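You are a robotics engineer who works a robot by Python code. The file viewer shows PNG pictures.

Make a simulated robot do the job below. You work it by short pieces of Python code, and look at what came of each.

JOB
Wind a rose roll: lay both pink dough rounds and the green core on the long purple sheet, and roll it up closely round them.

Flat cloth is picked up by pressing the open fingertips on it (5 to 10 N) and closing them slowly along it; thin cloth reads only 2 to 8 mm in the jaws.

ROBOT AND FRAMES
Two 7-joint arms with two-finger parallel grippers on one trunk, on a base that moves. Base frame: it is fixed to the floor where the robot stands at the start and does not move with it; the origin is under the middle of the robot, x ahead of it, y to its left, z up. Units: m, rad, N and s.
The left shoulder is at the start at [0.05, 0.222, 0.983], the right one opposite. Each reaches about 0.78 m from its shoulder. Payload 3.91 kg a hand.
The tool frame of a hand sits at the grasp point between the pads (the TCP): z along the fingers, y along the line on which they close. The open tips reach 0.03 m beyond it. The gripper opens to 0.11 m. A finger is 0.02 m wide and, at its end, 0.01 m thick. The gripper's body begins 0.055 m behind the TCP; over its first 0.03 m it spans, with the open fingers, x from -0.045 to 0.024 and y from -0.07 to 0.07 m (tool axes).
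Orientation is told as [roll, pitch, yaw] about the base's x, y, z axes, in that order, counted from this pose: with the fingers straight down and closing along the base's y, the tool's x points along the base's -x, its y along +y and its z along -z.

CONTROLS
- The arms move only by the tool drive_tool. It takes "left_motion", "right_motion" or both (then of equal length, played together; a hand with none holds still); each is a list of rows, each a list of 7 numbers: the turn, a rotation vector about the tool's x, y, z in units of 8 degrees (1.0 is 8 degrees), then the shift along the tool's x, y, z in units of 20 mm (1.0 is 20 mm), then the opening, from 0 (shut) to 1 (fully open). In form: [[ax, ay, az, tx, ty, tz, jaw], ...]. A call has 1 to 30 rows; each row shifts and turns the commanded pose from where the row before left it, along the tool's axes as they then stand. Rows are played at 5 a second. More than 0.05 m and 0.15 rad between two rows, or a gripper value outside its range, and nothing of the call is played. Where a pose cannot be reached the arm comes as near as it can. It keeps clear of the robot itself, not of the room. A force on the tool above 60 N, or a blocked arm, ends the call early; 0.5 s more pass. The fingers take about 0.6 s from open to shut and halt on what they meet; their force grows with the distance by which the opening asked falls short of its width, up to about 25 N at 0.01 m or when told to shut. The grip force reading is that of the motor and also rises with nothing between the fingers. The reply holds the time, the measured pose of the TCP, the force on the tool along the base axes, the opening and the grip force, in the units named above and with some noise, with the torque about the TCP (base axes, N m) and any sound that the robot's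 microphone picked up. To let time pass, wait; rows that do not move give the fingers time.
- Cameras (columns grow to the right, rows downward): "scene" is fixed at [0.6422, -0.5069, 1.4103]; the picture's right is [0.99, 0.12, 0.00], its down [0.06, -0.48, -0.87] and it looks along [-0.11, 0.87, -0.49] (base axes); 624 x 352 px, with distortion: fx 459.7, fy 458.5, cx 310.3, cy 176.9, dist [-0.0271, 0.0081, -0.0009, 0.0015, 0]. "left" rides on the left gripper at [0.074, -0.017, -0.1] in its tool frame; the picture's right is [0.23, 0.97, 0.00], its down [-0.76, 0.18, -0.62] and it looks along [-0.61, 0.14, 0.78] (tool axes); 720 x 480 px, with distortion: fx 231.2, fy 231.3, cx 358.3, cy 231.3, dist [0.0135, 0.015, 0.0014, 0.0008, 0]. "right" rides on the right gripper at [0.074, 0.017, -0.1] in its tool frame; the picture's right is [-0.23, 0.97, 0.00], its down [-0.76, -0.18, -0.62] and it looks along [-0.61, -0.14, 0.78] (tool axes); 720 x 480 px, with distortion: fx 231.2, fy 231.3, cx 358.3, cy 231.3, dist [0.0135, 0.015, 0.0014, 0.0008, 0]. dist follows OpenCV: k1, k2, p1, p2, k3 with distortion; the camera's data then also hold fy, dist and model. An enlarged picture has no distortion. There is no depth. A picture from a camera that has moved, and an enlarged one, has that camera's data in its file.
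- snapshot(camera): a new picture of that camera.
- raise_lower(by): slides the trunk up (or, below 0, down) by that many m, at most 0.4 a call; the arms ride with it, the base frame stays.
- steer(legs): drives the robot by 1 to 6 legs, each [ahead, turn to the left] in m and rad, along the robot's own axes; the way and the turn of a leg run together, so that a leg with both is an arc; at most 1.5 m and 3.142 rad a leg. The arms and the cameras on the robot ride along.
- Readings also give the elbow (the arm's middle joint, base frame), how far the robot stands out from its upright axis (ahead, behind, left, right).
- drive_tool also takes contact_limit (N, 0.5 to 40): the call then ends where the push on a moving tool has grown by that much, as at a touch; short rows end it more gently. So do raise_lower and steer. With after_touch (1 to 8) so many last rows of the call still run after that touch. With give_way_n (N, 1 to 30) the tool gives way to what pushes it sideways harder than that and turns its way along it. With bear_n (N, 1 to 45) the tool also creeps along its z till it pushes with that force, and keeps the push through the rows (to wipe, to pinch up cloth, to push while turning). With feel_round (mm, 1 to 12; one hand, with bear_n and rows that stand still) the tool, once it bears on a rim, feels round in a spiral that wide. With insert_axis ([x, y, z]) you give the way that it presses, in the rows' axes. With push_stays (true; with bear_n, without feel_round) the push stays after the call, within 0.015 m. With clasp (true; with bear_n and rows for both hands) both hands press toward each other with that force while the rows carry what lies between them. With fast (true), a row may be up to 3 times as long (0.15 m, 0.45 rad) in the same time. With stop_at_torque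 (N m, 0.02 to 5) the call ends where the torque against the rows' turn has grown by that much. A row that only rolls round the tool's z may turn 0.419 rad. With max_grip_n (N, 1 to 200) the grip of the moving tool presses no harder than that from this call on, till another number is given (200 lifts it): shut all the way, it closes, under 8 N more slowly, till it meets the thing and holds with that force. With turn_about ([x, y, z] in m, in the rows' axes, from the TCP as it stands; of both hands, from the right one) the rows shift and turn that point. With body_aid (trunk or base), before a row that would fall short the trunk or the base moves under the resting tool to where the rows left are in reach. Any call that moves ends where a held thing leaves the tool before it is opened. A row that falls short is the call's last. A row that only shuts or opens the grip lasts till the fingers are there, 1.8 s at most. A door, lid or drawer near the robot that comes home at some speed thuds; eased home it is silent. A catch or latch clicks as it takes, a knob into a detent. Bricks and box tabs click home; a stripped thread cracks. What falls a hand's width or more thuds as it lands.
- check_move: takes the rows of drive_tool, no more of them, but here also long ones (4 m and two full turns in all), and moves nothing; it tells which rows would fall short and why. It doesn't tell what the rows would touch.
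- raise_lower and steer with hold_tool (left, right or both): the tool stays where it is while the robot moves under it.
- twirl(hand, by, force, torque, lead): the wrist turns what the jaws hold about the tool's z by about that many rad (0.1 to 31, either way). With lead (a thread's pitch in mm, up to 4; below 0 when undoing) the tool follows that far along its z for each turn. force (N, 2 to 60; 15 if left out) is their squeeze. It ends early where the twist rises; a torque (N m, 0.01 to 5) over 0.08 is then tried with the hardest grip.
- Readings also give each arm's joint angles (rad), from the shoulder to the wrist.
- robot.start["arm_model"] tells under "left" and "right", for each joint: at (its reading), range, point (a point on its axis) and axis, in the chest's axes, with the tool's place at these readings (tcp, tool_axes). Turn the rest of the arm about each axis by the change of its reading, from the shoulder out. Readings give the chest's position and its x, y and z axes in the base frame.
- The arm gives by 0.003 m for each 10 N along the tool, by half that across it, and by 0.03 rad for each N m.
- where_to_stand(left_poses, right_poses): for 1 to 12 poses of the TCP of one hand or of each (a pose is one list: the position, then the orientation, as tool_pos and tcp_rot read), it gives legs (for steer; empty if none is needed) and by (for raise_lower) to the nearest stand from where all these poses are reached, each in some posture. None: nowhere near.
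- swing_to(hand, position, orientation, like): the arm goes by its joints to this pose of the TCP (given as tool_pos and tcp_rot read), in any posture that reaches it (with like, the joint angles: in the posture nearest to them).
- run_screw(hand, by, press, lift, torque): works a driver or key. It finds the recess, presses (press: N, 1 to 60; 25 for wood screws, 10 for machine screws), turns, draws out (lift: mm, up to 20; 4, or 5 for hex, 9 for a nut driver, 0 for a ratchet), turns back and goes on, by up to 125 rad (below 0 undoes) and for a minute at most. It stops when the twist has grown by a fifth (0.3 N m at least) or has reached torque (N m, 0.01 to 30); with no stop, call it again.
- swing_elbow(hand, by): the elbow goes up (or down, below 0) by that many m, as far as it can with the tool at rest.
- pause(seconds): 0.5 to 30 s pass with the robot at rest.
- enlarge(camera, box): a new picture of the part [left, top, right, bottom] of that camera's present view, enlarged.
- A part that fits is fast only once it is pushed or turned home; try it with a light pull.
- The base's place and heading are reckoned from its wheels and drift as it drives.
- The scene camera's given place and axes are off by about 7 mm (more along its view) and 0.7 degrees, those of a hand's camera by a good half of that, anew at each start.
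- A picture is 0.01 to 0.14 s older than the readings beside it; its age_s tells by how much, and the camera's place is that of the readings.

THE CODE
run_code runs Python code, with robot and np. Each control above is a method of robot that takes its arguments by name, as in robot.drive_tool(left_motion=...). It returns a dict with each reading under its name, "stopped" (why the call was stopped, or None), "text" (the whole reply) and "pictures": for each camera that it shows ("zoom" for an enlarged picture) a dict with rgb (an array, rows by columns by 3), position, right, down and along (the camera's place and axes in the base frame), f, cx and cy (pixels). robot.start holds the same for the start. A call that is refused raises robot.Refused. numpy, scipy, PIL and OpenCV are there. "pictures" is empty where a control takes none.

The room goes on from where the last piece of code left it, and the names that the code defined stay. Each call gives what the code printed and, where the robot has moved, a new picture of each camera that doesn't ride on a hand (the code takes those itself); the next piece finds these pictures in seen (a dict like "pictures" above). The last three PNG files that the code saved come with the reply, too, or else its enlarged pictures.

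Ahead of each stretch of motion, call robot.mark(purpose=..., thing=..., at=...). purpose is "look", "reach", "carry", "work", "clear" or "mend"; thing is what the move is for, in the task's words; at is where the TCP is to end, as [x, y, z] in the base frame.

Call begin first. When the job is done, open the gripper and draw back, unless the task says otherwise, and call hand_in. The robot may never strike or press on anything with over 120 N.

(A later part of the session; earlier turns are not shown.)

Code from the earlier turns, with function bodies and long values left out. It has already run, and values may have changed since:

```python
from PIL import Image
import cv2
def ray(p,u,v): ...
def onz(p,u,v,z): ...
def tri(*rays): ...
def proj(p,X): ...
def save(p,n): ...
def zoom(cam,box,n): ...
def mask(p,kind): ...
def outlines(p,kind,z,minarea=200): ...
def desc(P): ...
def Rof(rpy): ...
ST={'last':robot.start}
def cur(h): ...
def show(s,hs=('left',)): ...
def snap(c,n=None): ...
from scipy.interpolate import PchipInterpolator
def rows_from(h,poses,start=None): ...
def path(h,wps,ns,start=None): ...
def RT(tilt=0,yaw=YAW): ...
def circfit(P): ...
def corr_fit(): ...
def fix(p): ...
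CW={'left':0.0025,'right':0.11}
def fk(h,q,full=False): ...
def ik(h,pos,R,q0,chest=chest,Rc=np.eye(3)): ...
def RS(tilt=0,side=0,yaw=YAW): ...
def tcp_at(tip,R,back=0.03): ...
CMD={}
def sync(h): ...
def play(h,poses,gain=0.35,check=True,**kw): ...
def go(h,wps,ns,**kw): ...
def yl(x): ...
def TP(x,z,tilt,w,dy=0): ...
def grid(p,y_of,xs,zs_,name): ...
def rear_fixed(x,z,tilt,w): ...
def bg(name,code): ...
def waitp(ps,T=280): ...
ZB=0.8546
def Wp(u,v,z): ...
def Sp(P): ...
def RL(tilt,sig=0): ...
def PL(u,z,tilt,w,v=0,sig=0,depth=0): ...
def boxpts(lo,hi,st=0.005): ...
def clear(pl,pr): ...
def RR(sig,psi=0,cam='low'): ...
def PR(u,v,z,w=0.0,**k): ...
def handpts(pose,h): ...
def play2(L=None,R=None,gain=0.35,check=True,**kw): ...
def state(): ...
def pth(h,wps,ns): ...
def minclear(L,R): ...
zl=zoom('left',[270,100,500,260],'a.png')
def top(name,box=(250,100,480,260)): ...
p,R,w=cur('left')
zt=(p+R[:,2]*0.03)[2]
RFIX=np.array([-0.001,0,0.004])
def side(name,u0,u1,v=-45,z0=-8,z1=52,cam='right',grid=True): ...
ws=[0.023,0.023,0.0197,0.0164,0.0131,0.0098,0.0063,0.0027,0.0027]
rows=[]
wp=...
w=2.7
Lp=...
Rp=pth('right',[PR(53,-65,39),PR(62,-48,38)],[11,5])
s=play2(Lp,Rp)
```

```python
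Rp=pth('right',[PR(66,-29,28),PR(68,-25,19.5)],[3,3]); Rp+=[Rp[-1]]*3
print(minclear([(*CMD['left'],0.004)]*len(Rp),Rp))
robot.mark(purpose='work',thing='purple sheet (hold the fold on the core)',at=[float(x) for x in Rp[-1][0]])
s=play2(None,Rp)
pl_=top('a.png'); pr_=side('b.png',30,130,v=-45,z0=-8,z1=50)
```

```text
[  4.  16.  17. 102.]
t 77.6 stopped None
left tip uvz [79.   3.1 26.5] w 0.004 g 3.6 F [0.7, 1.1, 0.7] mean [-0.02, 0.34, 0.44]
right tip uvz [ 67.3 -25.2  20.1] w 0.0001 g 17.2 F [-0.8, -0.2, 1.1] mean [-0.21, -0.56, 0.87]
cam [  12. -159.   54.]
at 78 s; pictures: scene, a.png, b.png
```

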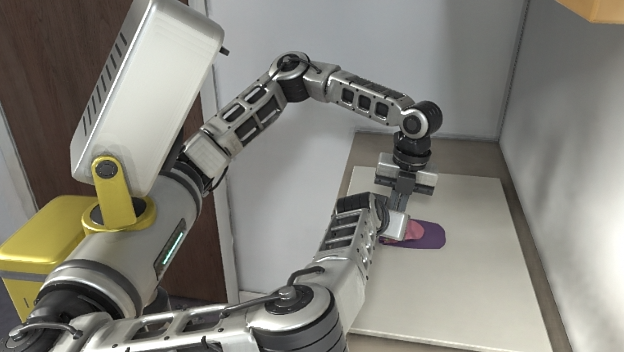

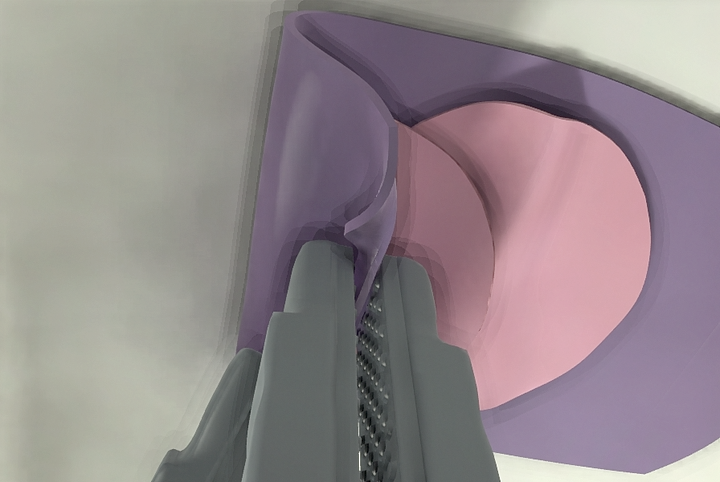

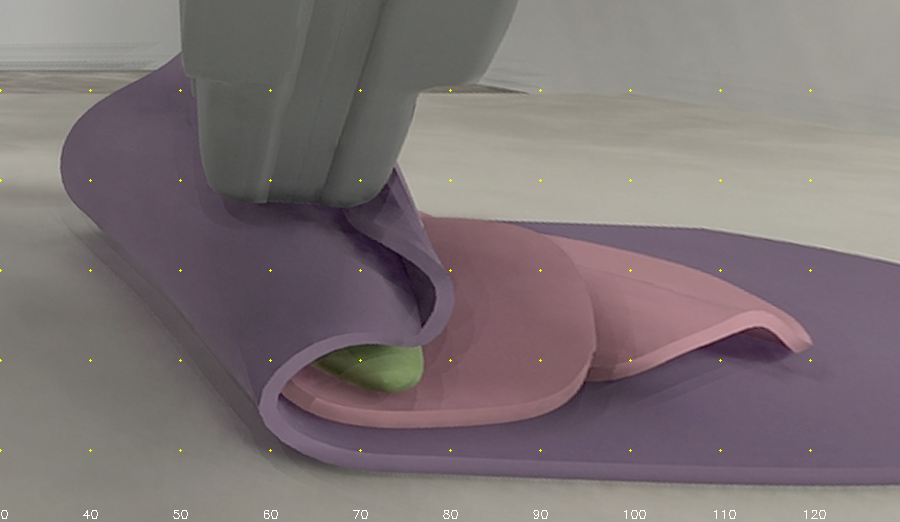

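```python
Rp=pth('right',[PR(68,-25,18.3)],[1]); Rp+=[Rp[-1]]*7
Lp=[(*CMD['left'],0.0027)]+pth('left',[PL(83,30,-5,12,v=2.5,sig=1),PL(83,40,0,24,v=3,sig=6),PL(69,42,0,38,v=3,sig=10)],[2,2,3])
print(minclear(Lp,Rp))
robot.mark(purpose='reach',thing='green core with the sheet folded over it',at=[float(x) for x in PL(70,8,0,36,v=3,sig=10)[0]])
s=play2(Lp,Rp)
pl_=top('a.png'); pr_=side('b.png',30,130,v=-45,z0=-8,z1=50)
```

```text
[  4.  16.  16. 102.]
t 79.7 stopped None
left tip uvz [70.2  3.2 40.9] w 0.0378 g 0.0 F [0.3, 0.3, -0.5] mean None
right tip uvz [ 67.4 -27.6  19.8] w 0.0001 g 17.2 F [-0.4, -1.6, 0.3] mean None
cam [  12. -158.   51.]
at 80 s; pictures: scene, a.png, b.png
```

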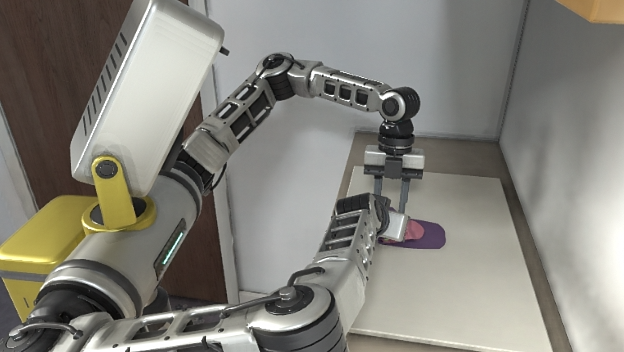

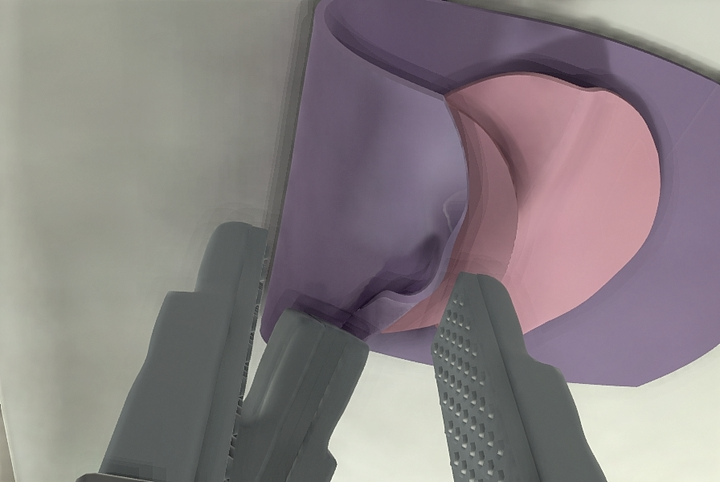

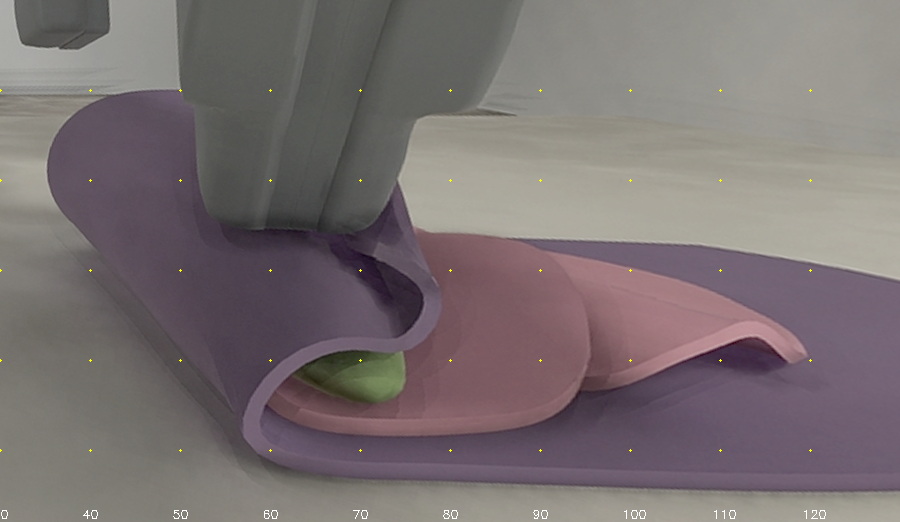

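```python
pa=top('a.png',(320,130,440,230))
zs=zoom('scene',[385,200,430,250],'b.png')
pr_=side('c.png',40,130,v=0,z0=-8,z1=55)
for z in(15,20,25,30):
    print(z,[Sp(onz(pl_,*uv,ZB+z*1e-3)).round(0)[:2].tolist() for uv in[(445,96),(467,200),(455,250),(425,292),(385,292)]])
print('rear',[Sp(onz(pl_,*uv,ZB+0.012)).round(0)[:2].tolist() for uv in[(314,20),(290,160),(262,330)]])
p,R,w=cur('left'); zt=(p+R[:,2]*0.03)[2]
print('fingers',[Sp(onz(pl_,*uv,zt-0.0017)).round(1).tolist() for uv in[(266,229),(462,272)]])
```

```text
cam [  12. -158.   51.]
15 [[82.0, 38.0], [95.0, 17.0], [97.0, 3.0], [94.0, -12.0], [84.0, -14.0]]
20 [[81.0, 41.0], [94.0, 20.0], [96.0, 6.0], [93.0, -8.0], [83.0, -10.0]]
25 [[80.0, 43.0], [92.0, 23.0], [94.0, 10.0], [91.0, -4.0], [82.0, -6.0]]
30 [[79.0, 45.0], [91.0, 25.0], [93.0, 13.0], [90.0, 0.0], [81.0, -2.0]]
rear [[53.0, 45.0], [54.0, 15.0], [55.0, -39.0]]
fingers [[51.7, 14.6, 39.2], [93.0, 14.4, 39.2]]
at 80 s; pictures: a.png, b.png, c.png
```

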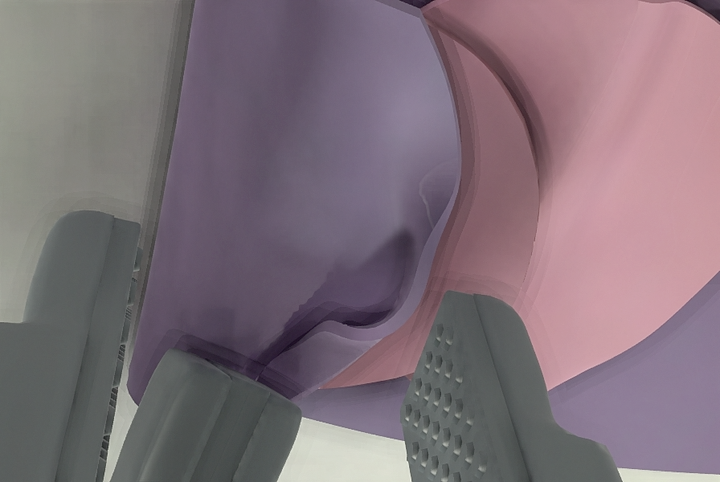

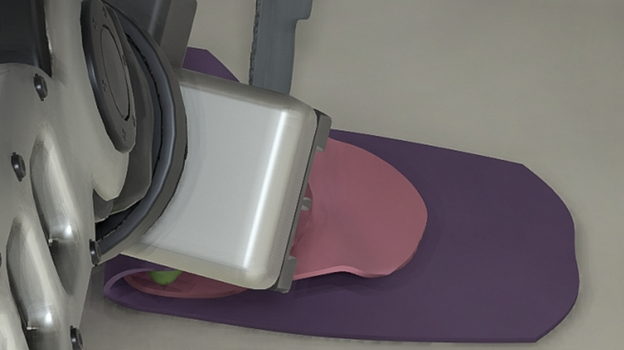

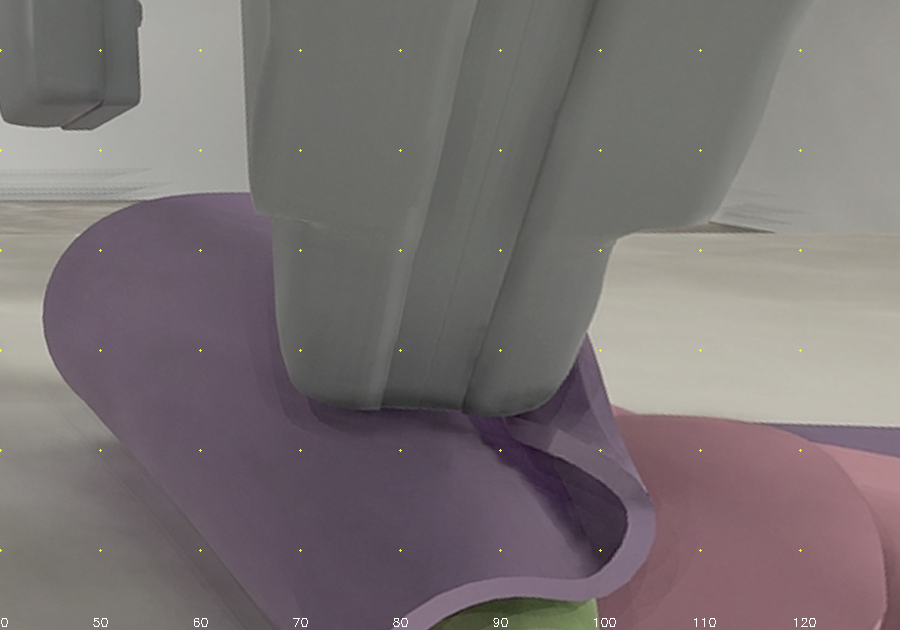

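```python
def LF(face,z,w=38,v=3.5,sig=10): return PL(face-w/2,z,0,w,v=v,sig=sig)
Lp=pth('left',[LF(72,35),LF(72,29),LF(78,26),LF(83.5,19),LF(84.5,9.5)],[3,1,2,2,3])
print(minclear(Lp,[(*CMD['right'],0)]*len(Lp)))
robot.mark(purpose='work',thing='purple sheet (wrap its end round the core)',at=[float(x) for x in Lp[-1][0]])
s=play2(Lp,None)
pl_=top('a.png'); pr_=side('b.png',30,130,v=-45,z0=-8,z1=50)
```

```text
[ 8. 26. 16. 89.]
t 82.2 stopped None
left tip uvz [65.2  3.1  8.9] w 0.0378 g 0.1 F [-0.2, -0.2, 0.4] mean None
right tip uvz [ 67.4 -27.5  19.8] w 0.0001 g 17.7 F [-0.2, -0.2, 0.2] mean None
cam [  12. -158.   51.]
at 82 s; pictures: scene, a.png, b.png
```

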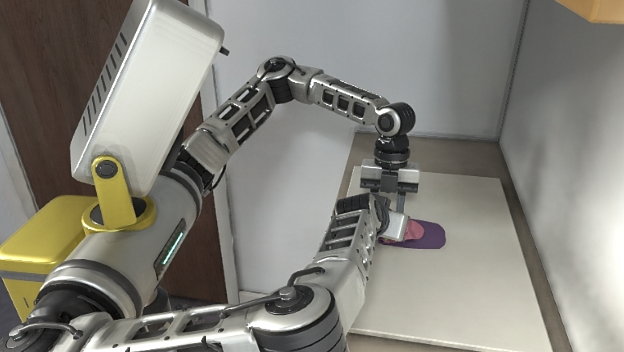

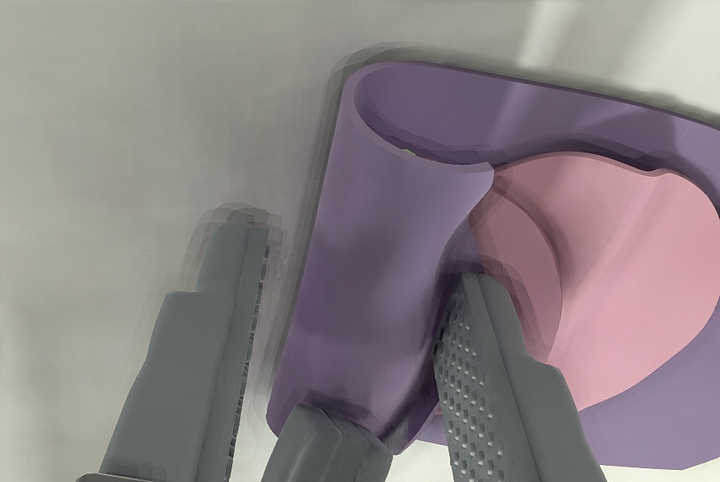

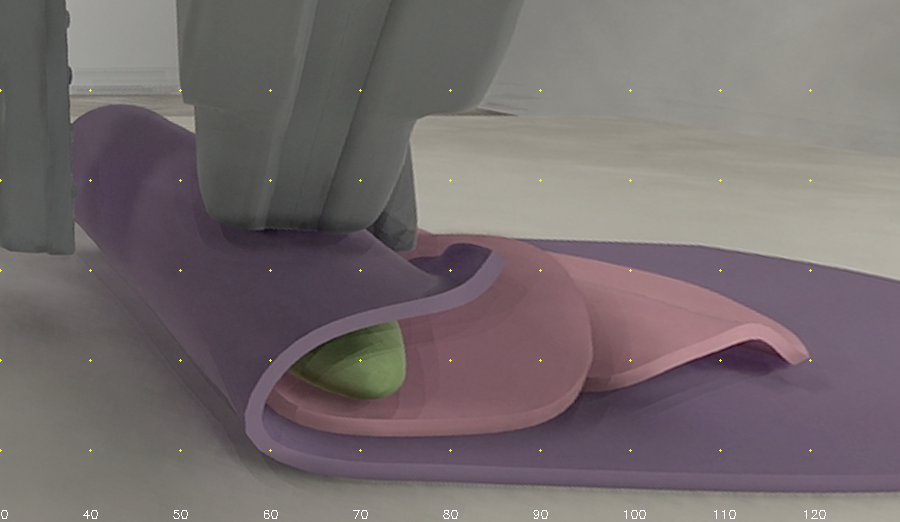

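```python
Lp=pth('left',[PL(68,8.8,0,28,v=3.5,sig=10),PL(69,8.8,0,20.5,v=3.5,sig=10)],[2,2])
s=play2(Lp,None)
pl_=top('a.png'); pr_=side('b.png',30,130,v=-45,z0=-8,z1=50)
```

```text
t 83.7 stopped None
left tip uvz [68.9  4.1  9.2] w 0.0208 g 2.8 F [-1.8, 0.5, 2.1] mean None
right tip uvz [ 67.3 -27.5  19.9] w 0.0001 g 17.6 F [-0.1, 0.5, 0.4] mean None
cam [  12. -158.   51.]
at 84 s; pictures: scene, a.png, b.png
```

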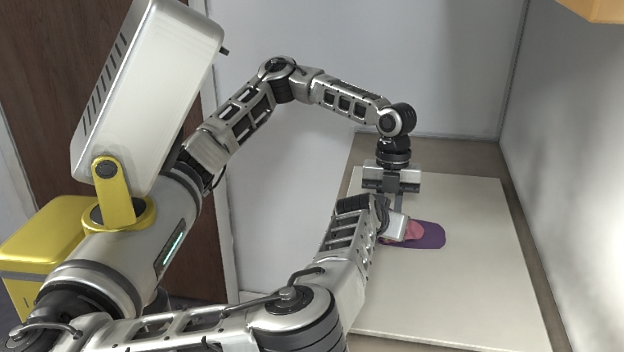

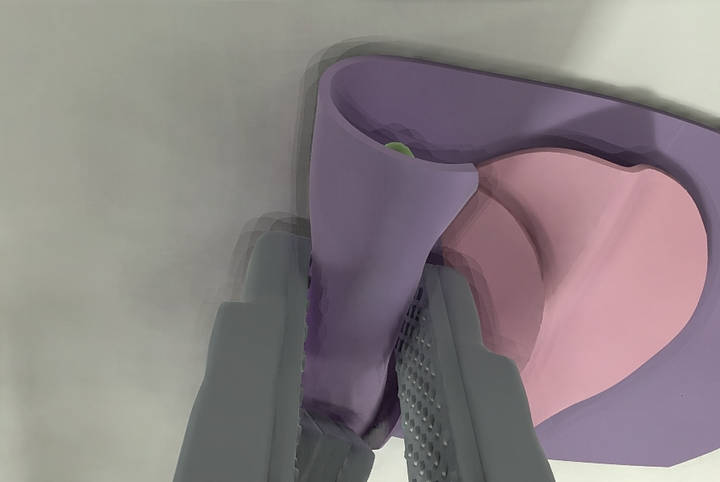

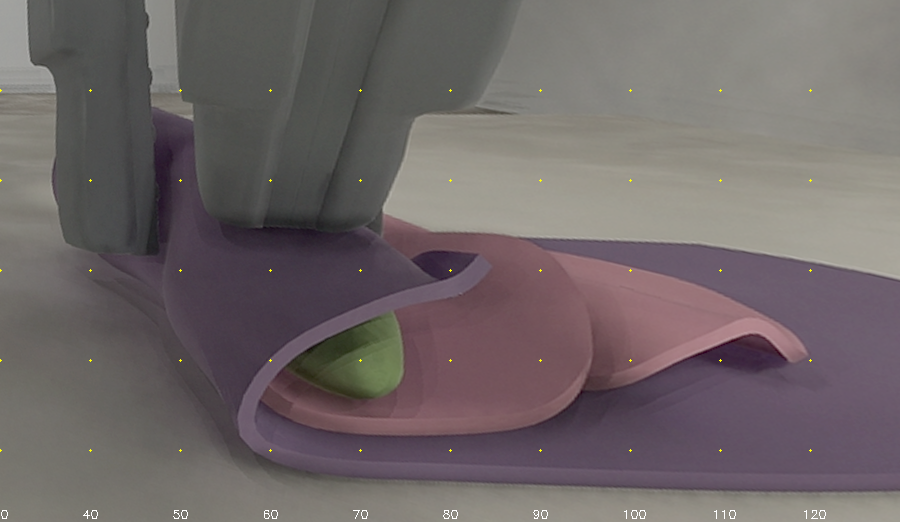

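```python
def LG(u,z,t,w=20.5): return PL(u,z,t,w,v=3.5,sig=10,depth=5.5)
Rp=pth('right',[PR(67,-33,30),PR(64,-68,36),PR(60,-72,31)],[2,4,8])
Lp=[(*CMD['left'],0.0205)]*2+pth('left',[LG(62,22,-10),LG(35,27.5,-30),LG(8,29,-47)],[3,4,5])
print(minclear(Lp,Rp))
robot.mark(purpose='work',thing='purple sheet (tuck its end under the core)',at=[float(x) for x in Lp[-1][0]])
s=play2(Lp,Rp); print(s['left_joint angles'])
pl_=top('a.png'); pr_=side('b.png',-30,70,v=-45,z0=-8,z1=58)
```

```text
[13. 34. 23. 28.]
t 84.9 stopped stopped in row 5 (left hand): the held thing left the tool; the commanded pose is now the measured one
left tip uvz [67.1  4.9 10.6] w 0.0202 g 1.4 F [0.0, -0.4, 0.7] mean None
right tip uvz [ 66.3 -36.8  30.6] w 0.0001 g 17.5 F [-0.7, 0.3, 0.0] mean None
[-0.848, 2.253, 0.883, 1.649, 2.171, -1.41, -1.077]
cam [  12. -172.   64.]
at 85 s; pictures: scene, a.png, b.png
```

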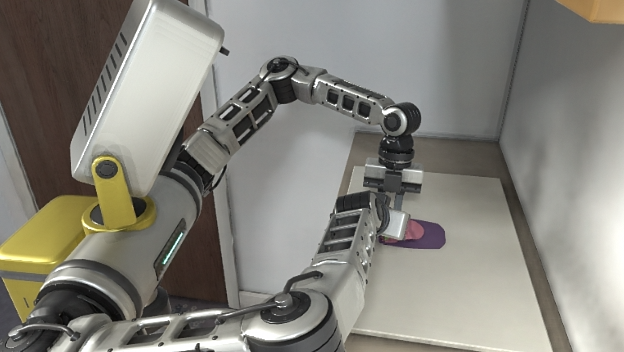

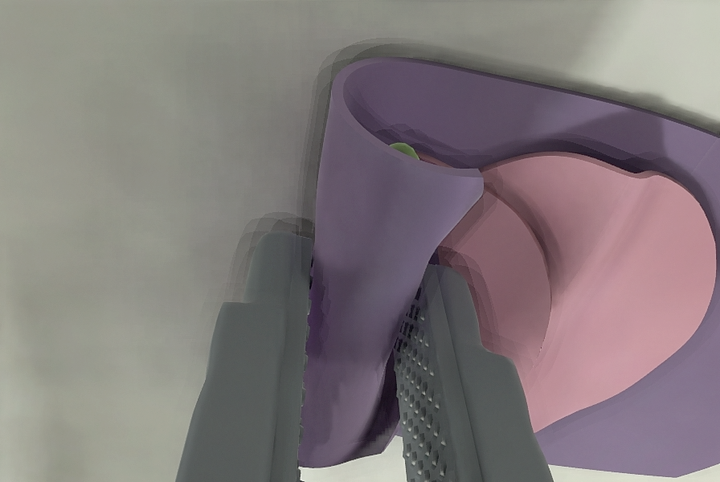

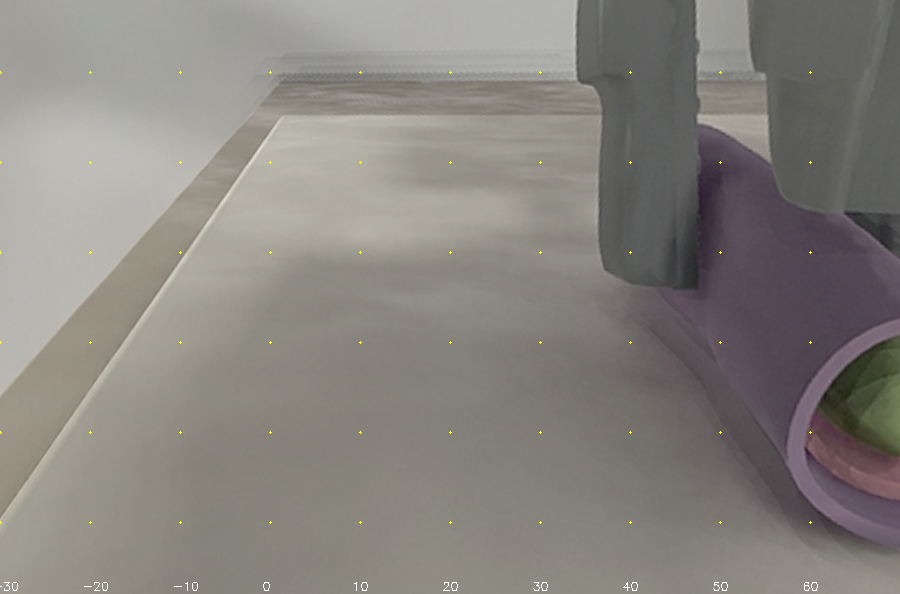

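```python
pr_=side('b.png',30,130,v=-45,z0=-8,z1=50); zs=zoom('scene',[380,200,430,250],'c.png'); pa=top('a.png',(310,110,430,240)); print(s['text'][:1200])
```

```text
cam [  12. -172.   64.]
clock: 84.9
left_tool_pos: [0.6984, 0.2675, 0.8947]
left_tcp_rot: [-0.042, -0.176, -1.633]
left_ft_force: [0.0, -0.4, 0.7]
left_wrist_torque: [0.03, 0.02, 0.02]
left_width: 0.0202
left_gripper_force: 1.4
left_joint angles: [-0.848, 2.253, 0.883, 1.649, 2.171, -1.41, -1.077]
left_elbow: [0.4591, 0.4401, 1.1079]
right_tool_pos: [0.6873, 0.2039, 0.9113]
right_tcp_rot: [0.001, -0.922, 1.242]
right_ft_force: [-0.7, 0.3, 0.0]
right_wrist_torque: [0.0, 0.02, 0.01]
right_width: 0.0001
right_gripper_force: 17.5
right_joint angles: [1.85, 0.061, -1.742, 1.566, -1.627, 0.538, -2.716]
right_elbow: [0.5872, -0.2229, 1.0639]
left joints allow a turn about the tool's z of: [1.92, -4.363]
right joints allow a turn about the tool's z of: [6.283, -0.175]
trunk travel left (down, up): [-0.226, 0.257]
robot x, y, heading: [0.2506, -0.0029, -0.005]
stands out: [0.511, 0.293, 0.516, 0.293]
chest position: [0.2507, -0.0004, 0.9829]
chest axes: [[1.0, -0.0022, -0.0001], [0.0022, 1.0, 0.0004], [0.0001, -0.0004, 1.0]]
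stopped in row 5 (left hand): the held thing left the tool; the commanded pose is now the measured one
at 85 s; pictures: b.png, c.png, a.png
```

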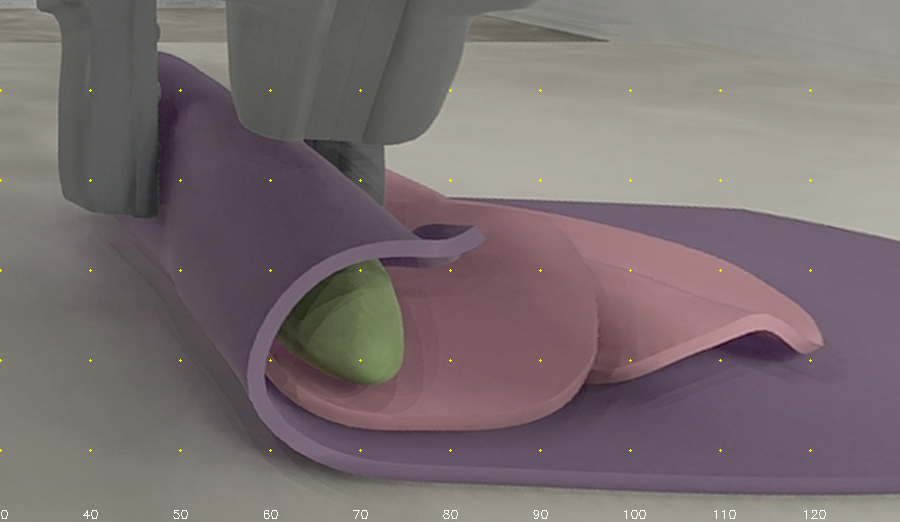

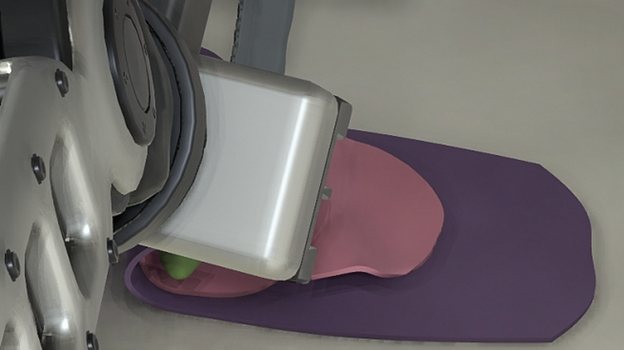

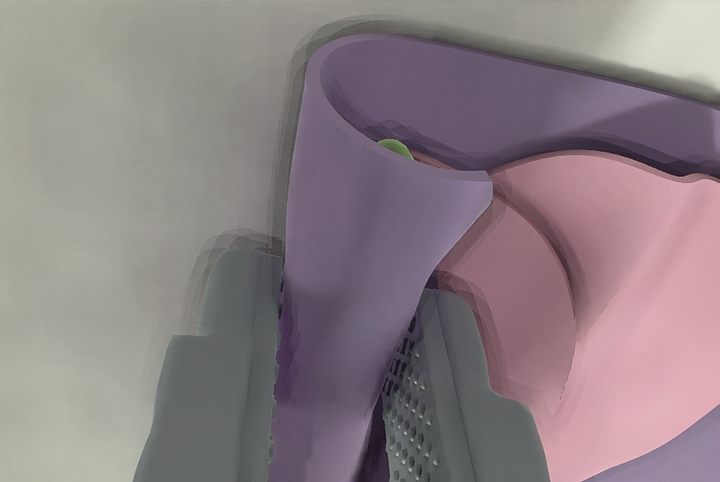

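```python
Rp=pth('right',[PR(64,-68,36),PR(60,-72,31)],[4,8])
Lp=pth('left',[LG(60,22.5,-12),LG(35,27.5,-30),LG(8,29,-47)],[3,4,5])
print(minclear(Lp,Rp))
s=play2(Lp,Rp); print(s['left_joint angles'])
pl_=top('a.png'); pr_=side('b.png',-30,70,v=-45,z0=-8,z1=58)
```

```text
[32. 45. 29. 28.]
t 87.7 stopped None
left tip uvz [ 4.   0.5 25.9] w 0.0201 g 1.2 F [1.3, 0.4, -0.1] mean None
right tip uvz [ 61.1 -72.5  31.1] w 0.0001 g 17.5 F [-0.1, 0.1, -0.3] mean None
[-1.054, 2.536, 0.775, 1.237, 2.583, -2.009, -1.14]
cam [   7. -207.   63.]
at 88 s; pictures: scene, a.png, b.png
```

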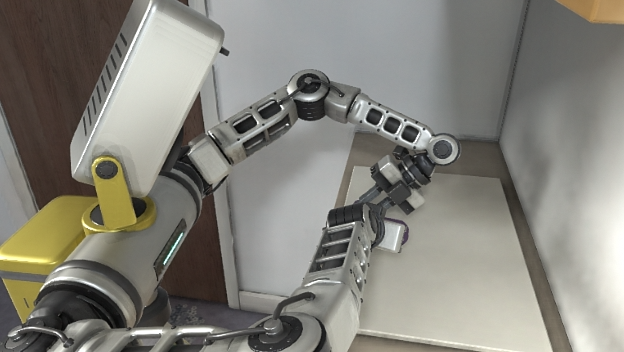

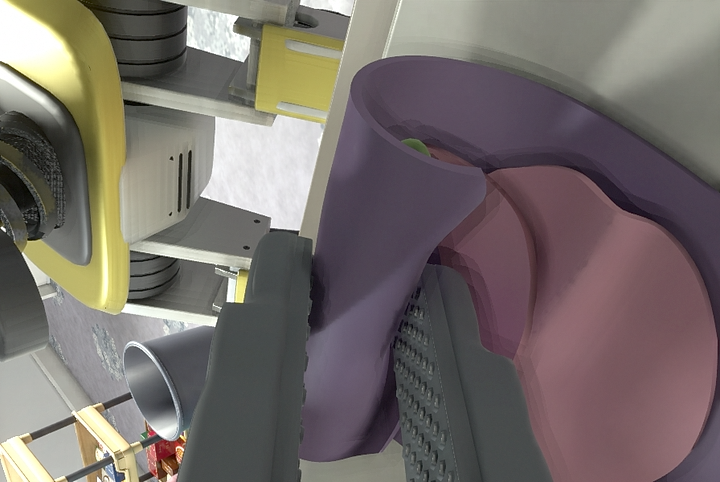

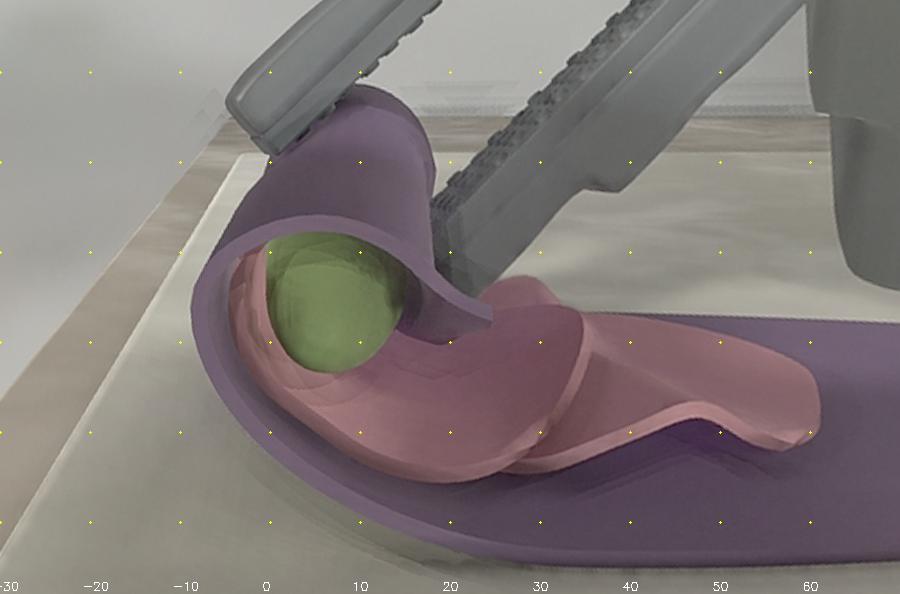

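```python
pr_=side('b.png',-5,45,v=-45,z0=5,z1=40); pa=top('a.png',(350,130,430,230)); zs=zoom('scene',[345,185,415,250],'c.png')
```

```text
cam [   7. -207.   63.]
at 88 s; pictures: b.png, a.png, c.png
```

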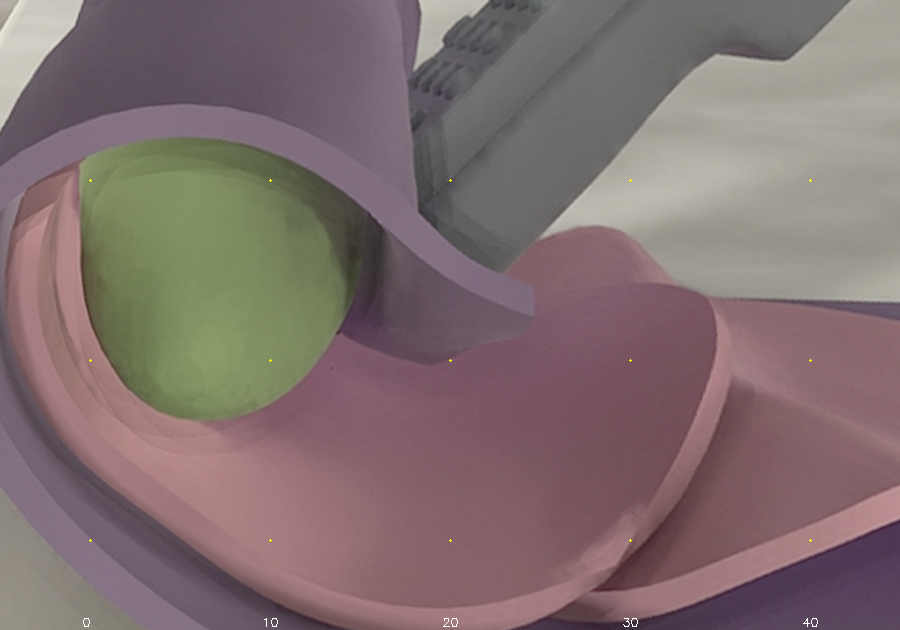

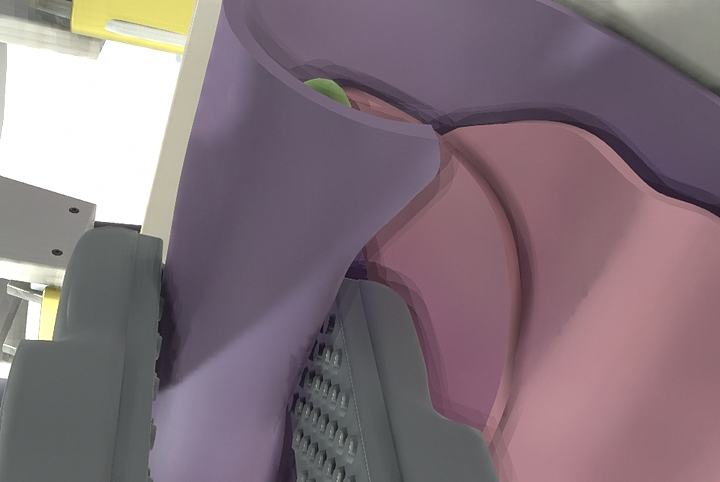

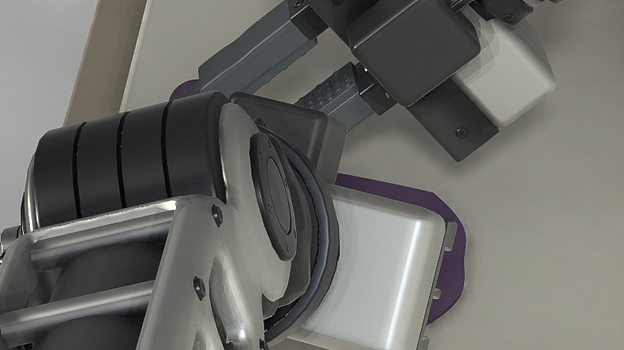

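```python
Lp=pth('left',[LG(13,26,-45),LG(18,24,-41)],[2,3])
s=play2(Lp,None); print(s['left_joint angles'])
pl_=top('a.png',(330,120,440,240)); pr_=side('b.png',-15,55,v=-45,z0=-6,z1=48)
```

```text
t 89.0 stopped None
left tip uvz [13.6  1.5 19.3] w 0.02 g 0.2 F [-0.7, -0.1, 0.2] mean None
right tip uvz [ 60.5 -72.2  30.8] w 0.0001 g 17.6 F [-0.8, -0.3, 0.2] mean None
[-1.033, 2.519, 0.787, 1.262, 2.539, -1.936, -1.155]
cam [   6. -206.   63.]
at 89 s; pictures: scene, a.png, b.png
```

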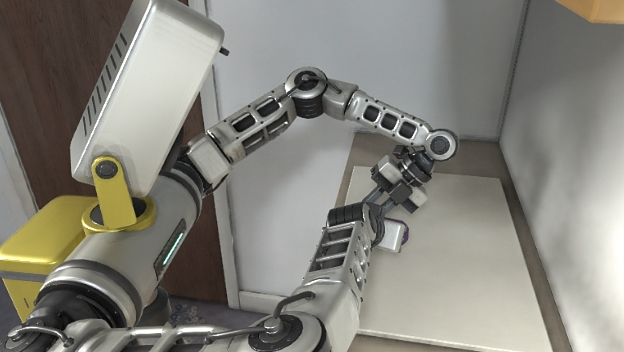

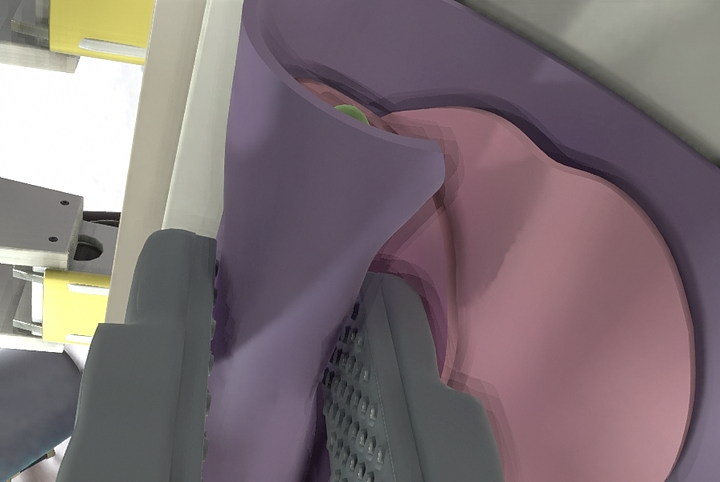

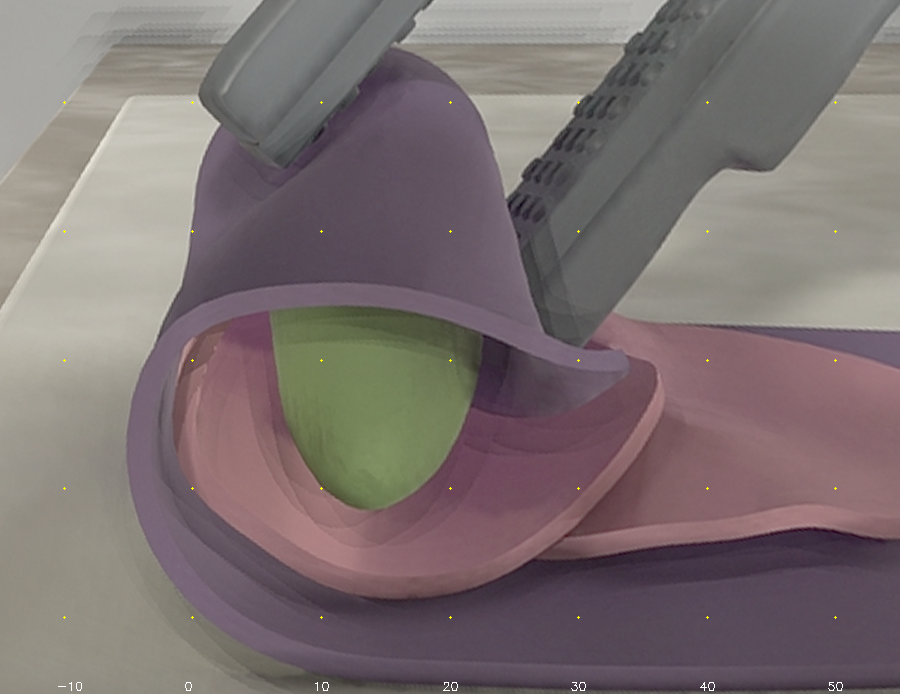

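```python
def LR(u,z,t,w,v=2.0,sig=10):
    """rear finger's inner tip corner at (u,z)"""
    a=np.deg2rad(t); return PL(u+w/2*np.cos(a),z+w/2*np.sin(a),t,w,v=v,sig=sig)
def seq(f,keys,ns,k0):
    K=np.array([k0]+keys,float); T=np.r_[0,np.cumsum(ns)]; g=PchipInterpolator(T,K,axis=0)
    return [f(*g(t)) for t in range(1,T[-1]+1)]
Lp=seq(LR,[(9,24,-32,22,2,10),(12,23.8,-21,27,2,9),(19,25.5,-8,34,1.5,7),(27,26.5,0,38,1,5),(38,26.5,0,38,1,5)],[2,2,2,2,3],(6.6,26.3,-41,20.3,2.5,10)); Lp+=[Lp[-1]]*2
print(minclear(Lp,[(*CMD['right'],0)]*len(Lp)))
robot.mark(purpose='work',thing='purple sheet (roll it up)',at=[float(x) for x in Lp[-1][0]])
s=play2(Lp,None)
pl_=top('a.png',(230,90,460,250)); pr_=side('b.png',-5,85,v=-45,z0=-8,z1=50)
```

```text
[51. 49. 29. 40.]
t 91.7 stopped None
left tip uvz [56.9  0.6 26.2] w 0.0382 g 0.1 F [-0.9, -0.5, 0.4] mean [-0.57, 0.36, 0.23]
right tip uvz [ 60.6 -72.2  30.8] w 0.0001 g 17.4 F [-0.1, 0.5, -0.5] mean [0.05, 0.23, -0.33]
cam [   6. -206.   63.]
at 92 s; pictures: scene, a.png, b.png
```

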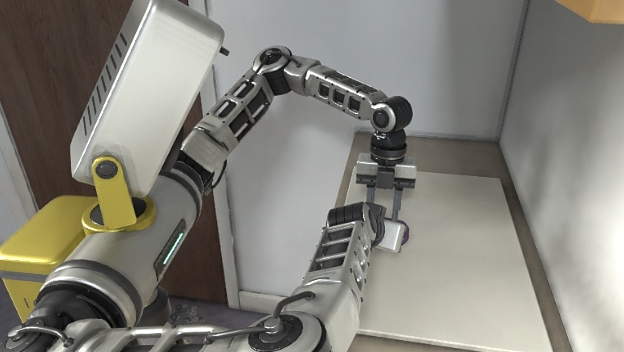

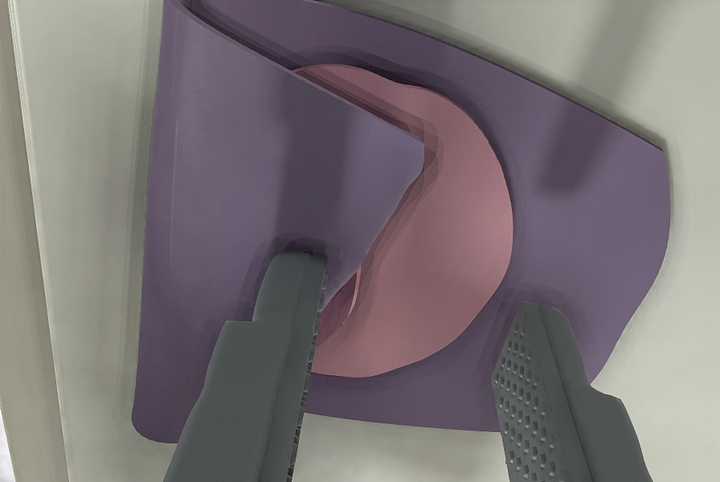

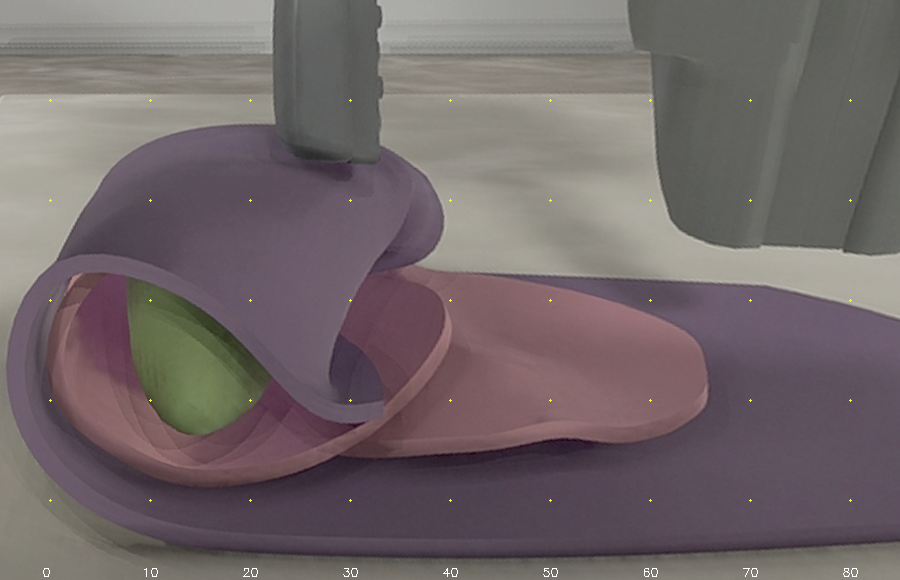

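```python
pa=top('a.png',(200,30,480,250))
def S(p,uv,z): return Sp(onz(p,*uv,ZB+z*1e-3)).round(0)[:2].tolist()
print('rear',[S(pl_,uv,13) for uv in[(163,5),(150,150),(140,300),(133,425)]])
for z in(10,20,28): print(z,[S(pl_,uv,z) for uv in[(185,3),(293,70),(424,145),(422,172),(380,235),(360,268),(330,303)]])
print('round1 front',[S(pl_,uv,4) for uv in[(512,230),(360,376),(335,65)]],'round2',[S(pl_,uv,7) for uv in[(360,280),(320,345)]])
print('sheet end',[S(pl_,uv,2) for uv in[(665,152),(670,220),(595,382)]])
print('finger',S(pl_,(327,254),25.3),S(pl_,(270,262),26))
pb=side('b.png',5,55,v=-45,z0=0,z1=42)
zs=zoom('scene',[345,195,415,250],'c.png')
```

```text
rear [[5.0, 47.0], [3.0, 20.0], [-0.0, -16.0], [-3.0, -58.0]]
10 [[8.0, 47.0], [28.0, 41.0], [55.0, 33.0], [56.0, 27.0], [51.0, 12.0], [48.0, 2.0], [43.0, -8.0]]
20 [[11.0, 50.0], [29.0, 44.0], [54.0, 37.0], [55.0, 32.0], [50.0, 17.0], [48.0, 8.0], [43.0, -2.0]]
28 [[12.0, 52.0], [30.0, 47.0], [53.0, 40.0], [54.0, 35.0], [50.0, 21.0], [47.0, 13.0], [43.0, 4.0]]
round1 front [[80.0, 17.0], [54.0, -34.0], [35.0, 41.0]] round2 [[49.0, -3.0], [42.0, -24.0]]
sheet end [[106.0, 40.0], [114.0, 26.0], [117.0, -22.0]]
finger [40.0, 13.0] [29.0, 9.0]
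cam [   6. -206.   63.]
at 92 s; pictures: a.png, b.png, c.png
```

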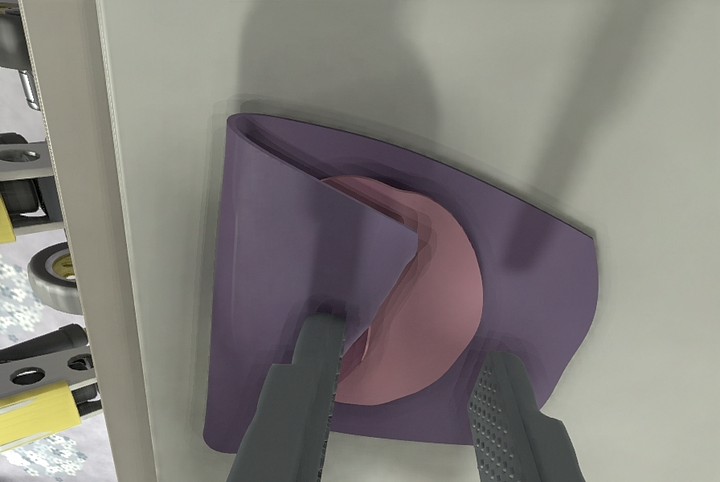

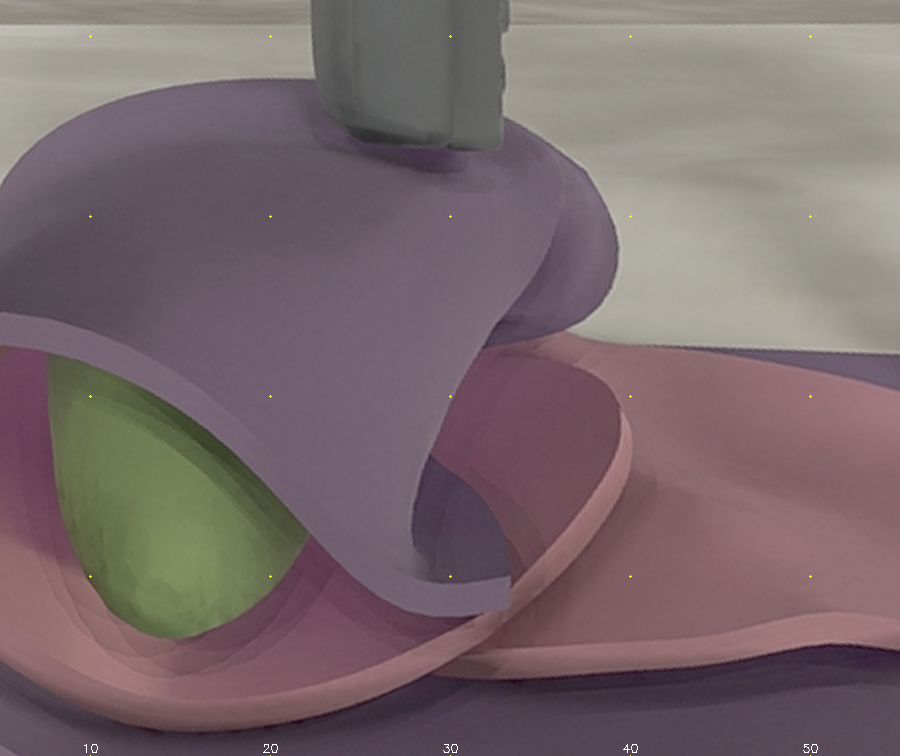

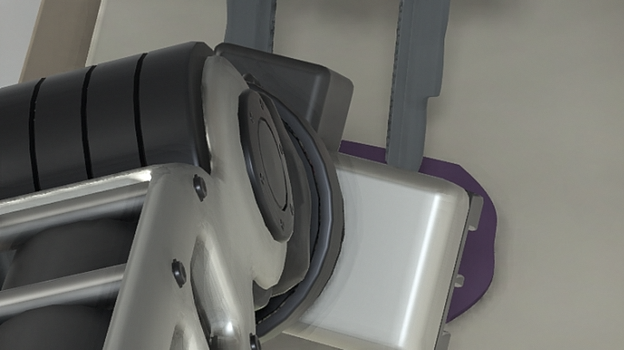

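```python
Rp=pth('right',[PR(22,-56,37),PR(14,-31,30),PR(14,-28,18.5)],[4,3,3]); Rp+=[Rp[-1]]*3
print(minclear([(*CMD['left'],0.038)]*len(Rp),Rp))
robot.mark(purpose='work',thing='the roll (hold it)',at=[float(x) for x in Rp[-1][0]])
s=play2(None,Rp)
pl_=top('a.png',(230,90,460,250)); pr_=side('b.png',-15,75,v=-45,z0=-8,z1=50)
```

```text
[ 10.  30.  16. 109.]
t 94.4 stopped None
left tip uvz [56.9  0.7 26. ] w 0.0382 g 0.1 F [0.2, 0.6, 0.4] mean [0.01, -0.08, 0.24]
right tip uvz [ 14.  -27.9  18.9] w 0.0001 g 17.7 F [-0.3, -0.6, 0.5] mean [0.23, -0.14, 0.67]
cam [ -41. -160.   52.]
at 94 s; pictures: scene, a.png, b.png
```

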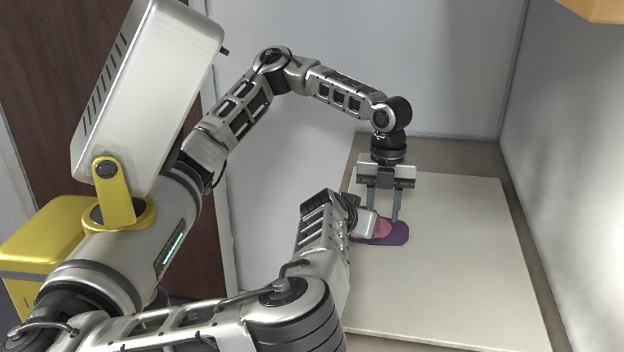

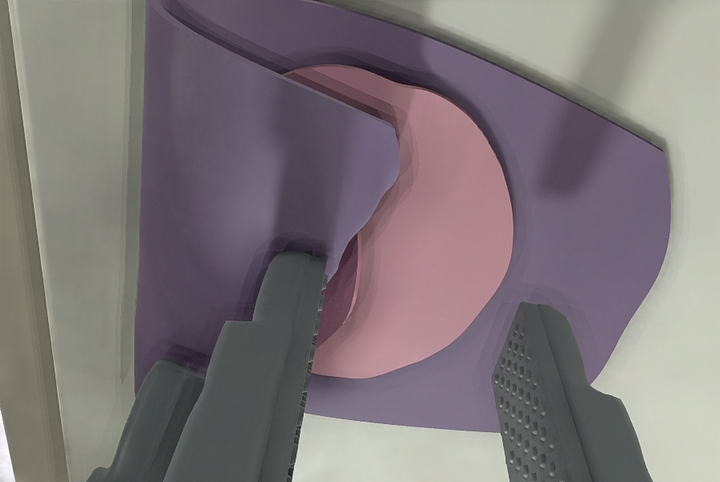

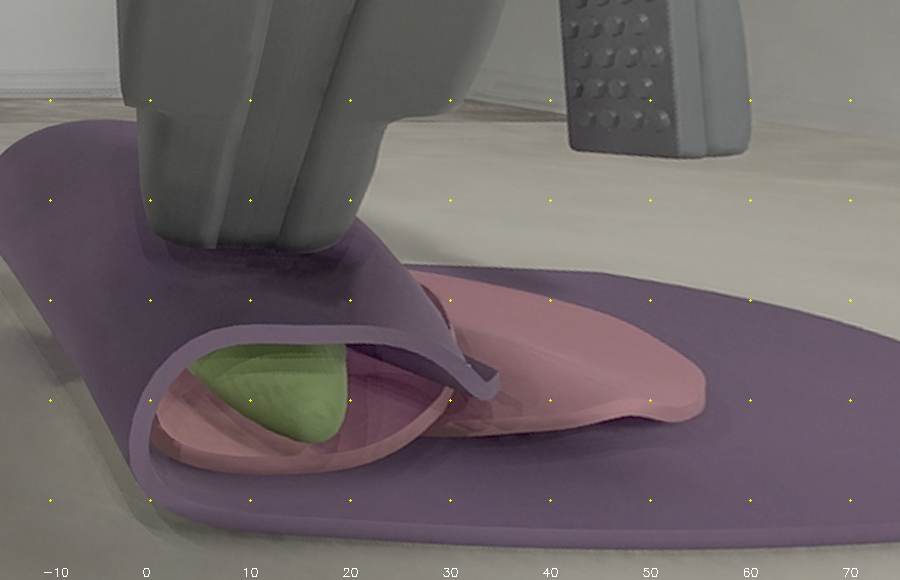

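```python
Lp=pth('left',[PL(53,35,0,34,v=0.5,sig=6),PL(25,38,6,14,v=0,sig=7),PL(4,34,12,2,v=-0.5,sig=7)],[2,3,3])
print(minclear(Lp,[(*CMD['right'],0)]*len(Lp)))
robot.mark(purpose='reach',thing='the roll',at=[float(x) for x in PL(4,23,12,2,v=-0.5,sig=7)[0]])
s=play2(Lp,None)
pl_=top('a.png',(290,80,520,240)); pr_=side('b.png',-15,75,v=-45,z0=-8,z1=50); zs=zoom('scene',[345,205,415,255],'c.png')
```

```text
[ 3. 21. 16. 99.]
t 96.5 stopped None
left tip uvz [ 4.3 -0.7 34. ] w 0.0 g 19.6 F [0.5, -0.1, 0.0] mean None
right tip uvz [ 14.3 -27.9  18.9] w 0.0001 g 17.4 F [-1.1, -0.3, 0.3] mean None
cam [ -41. -160.   52.]
at 96 s; pictures: scene, a.png, b.png, c.png
```

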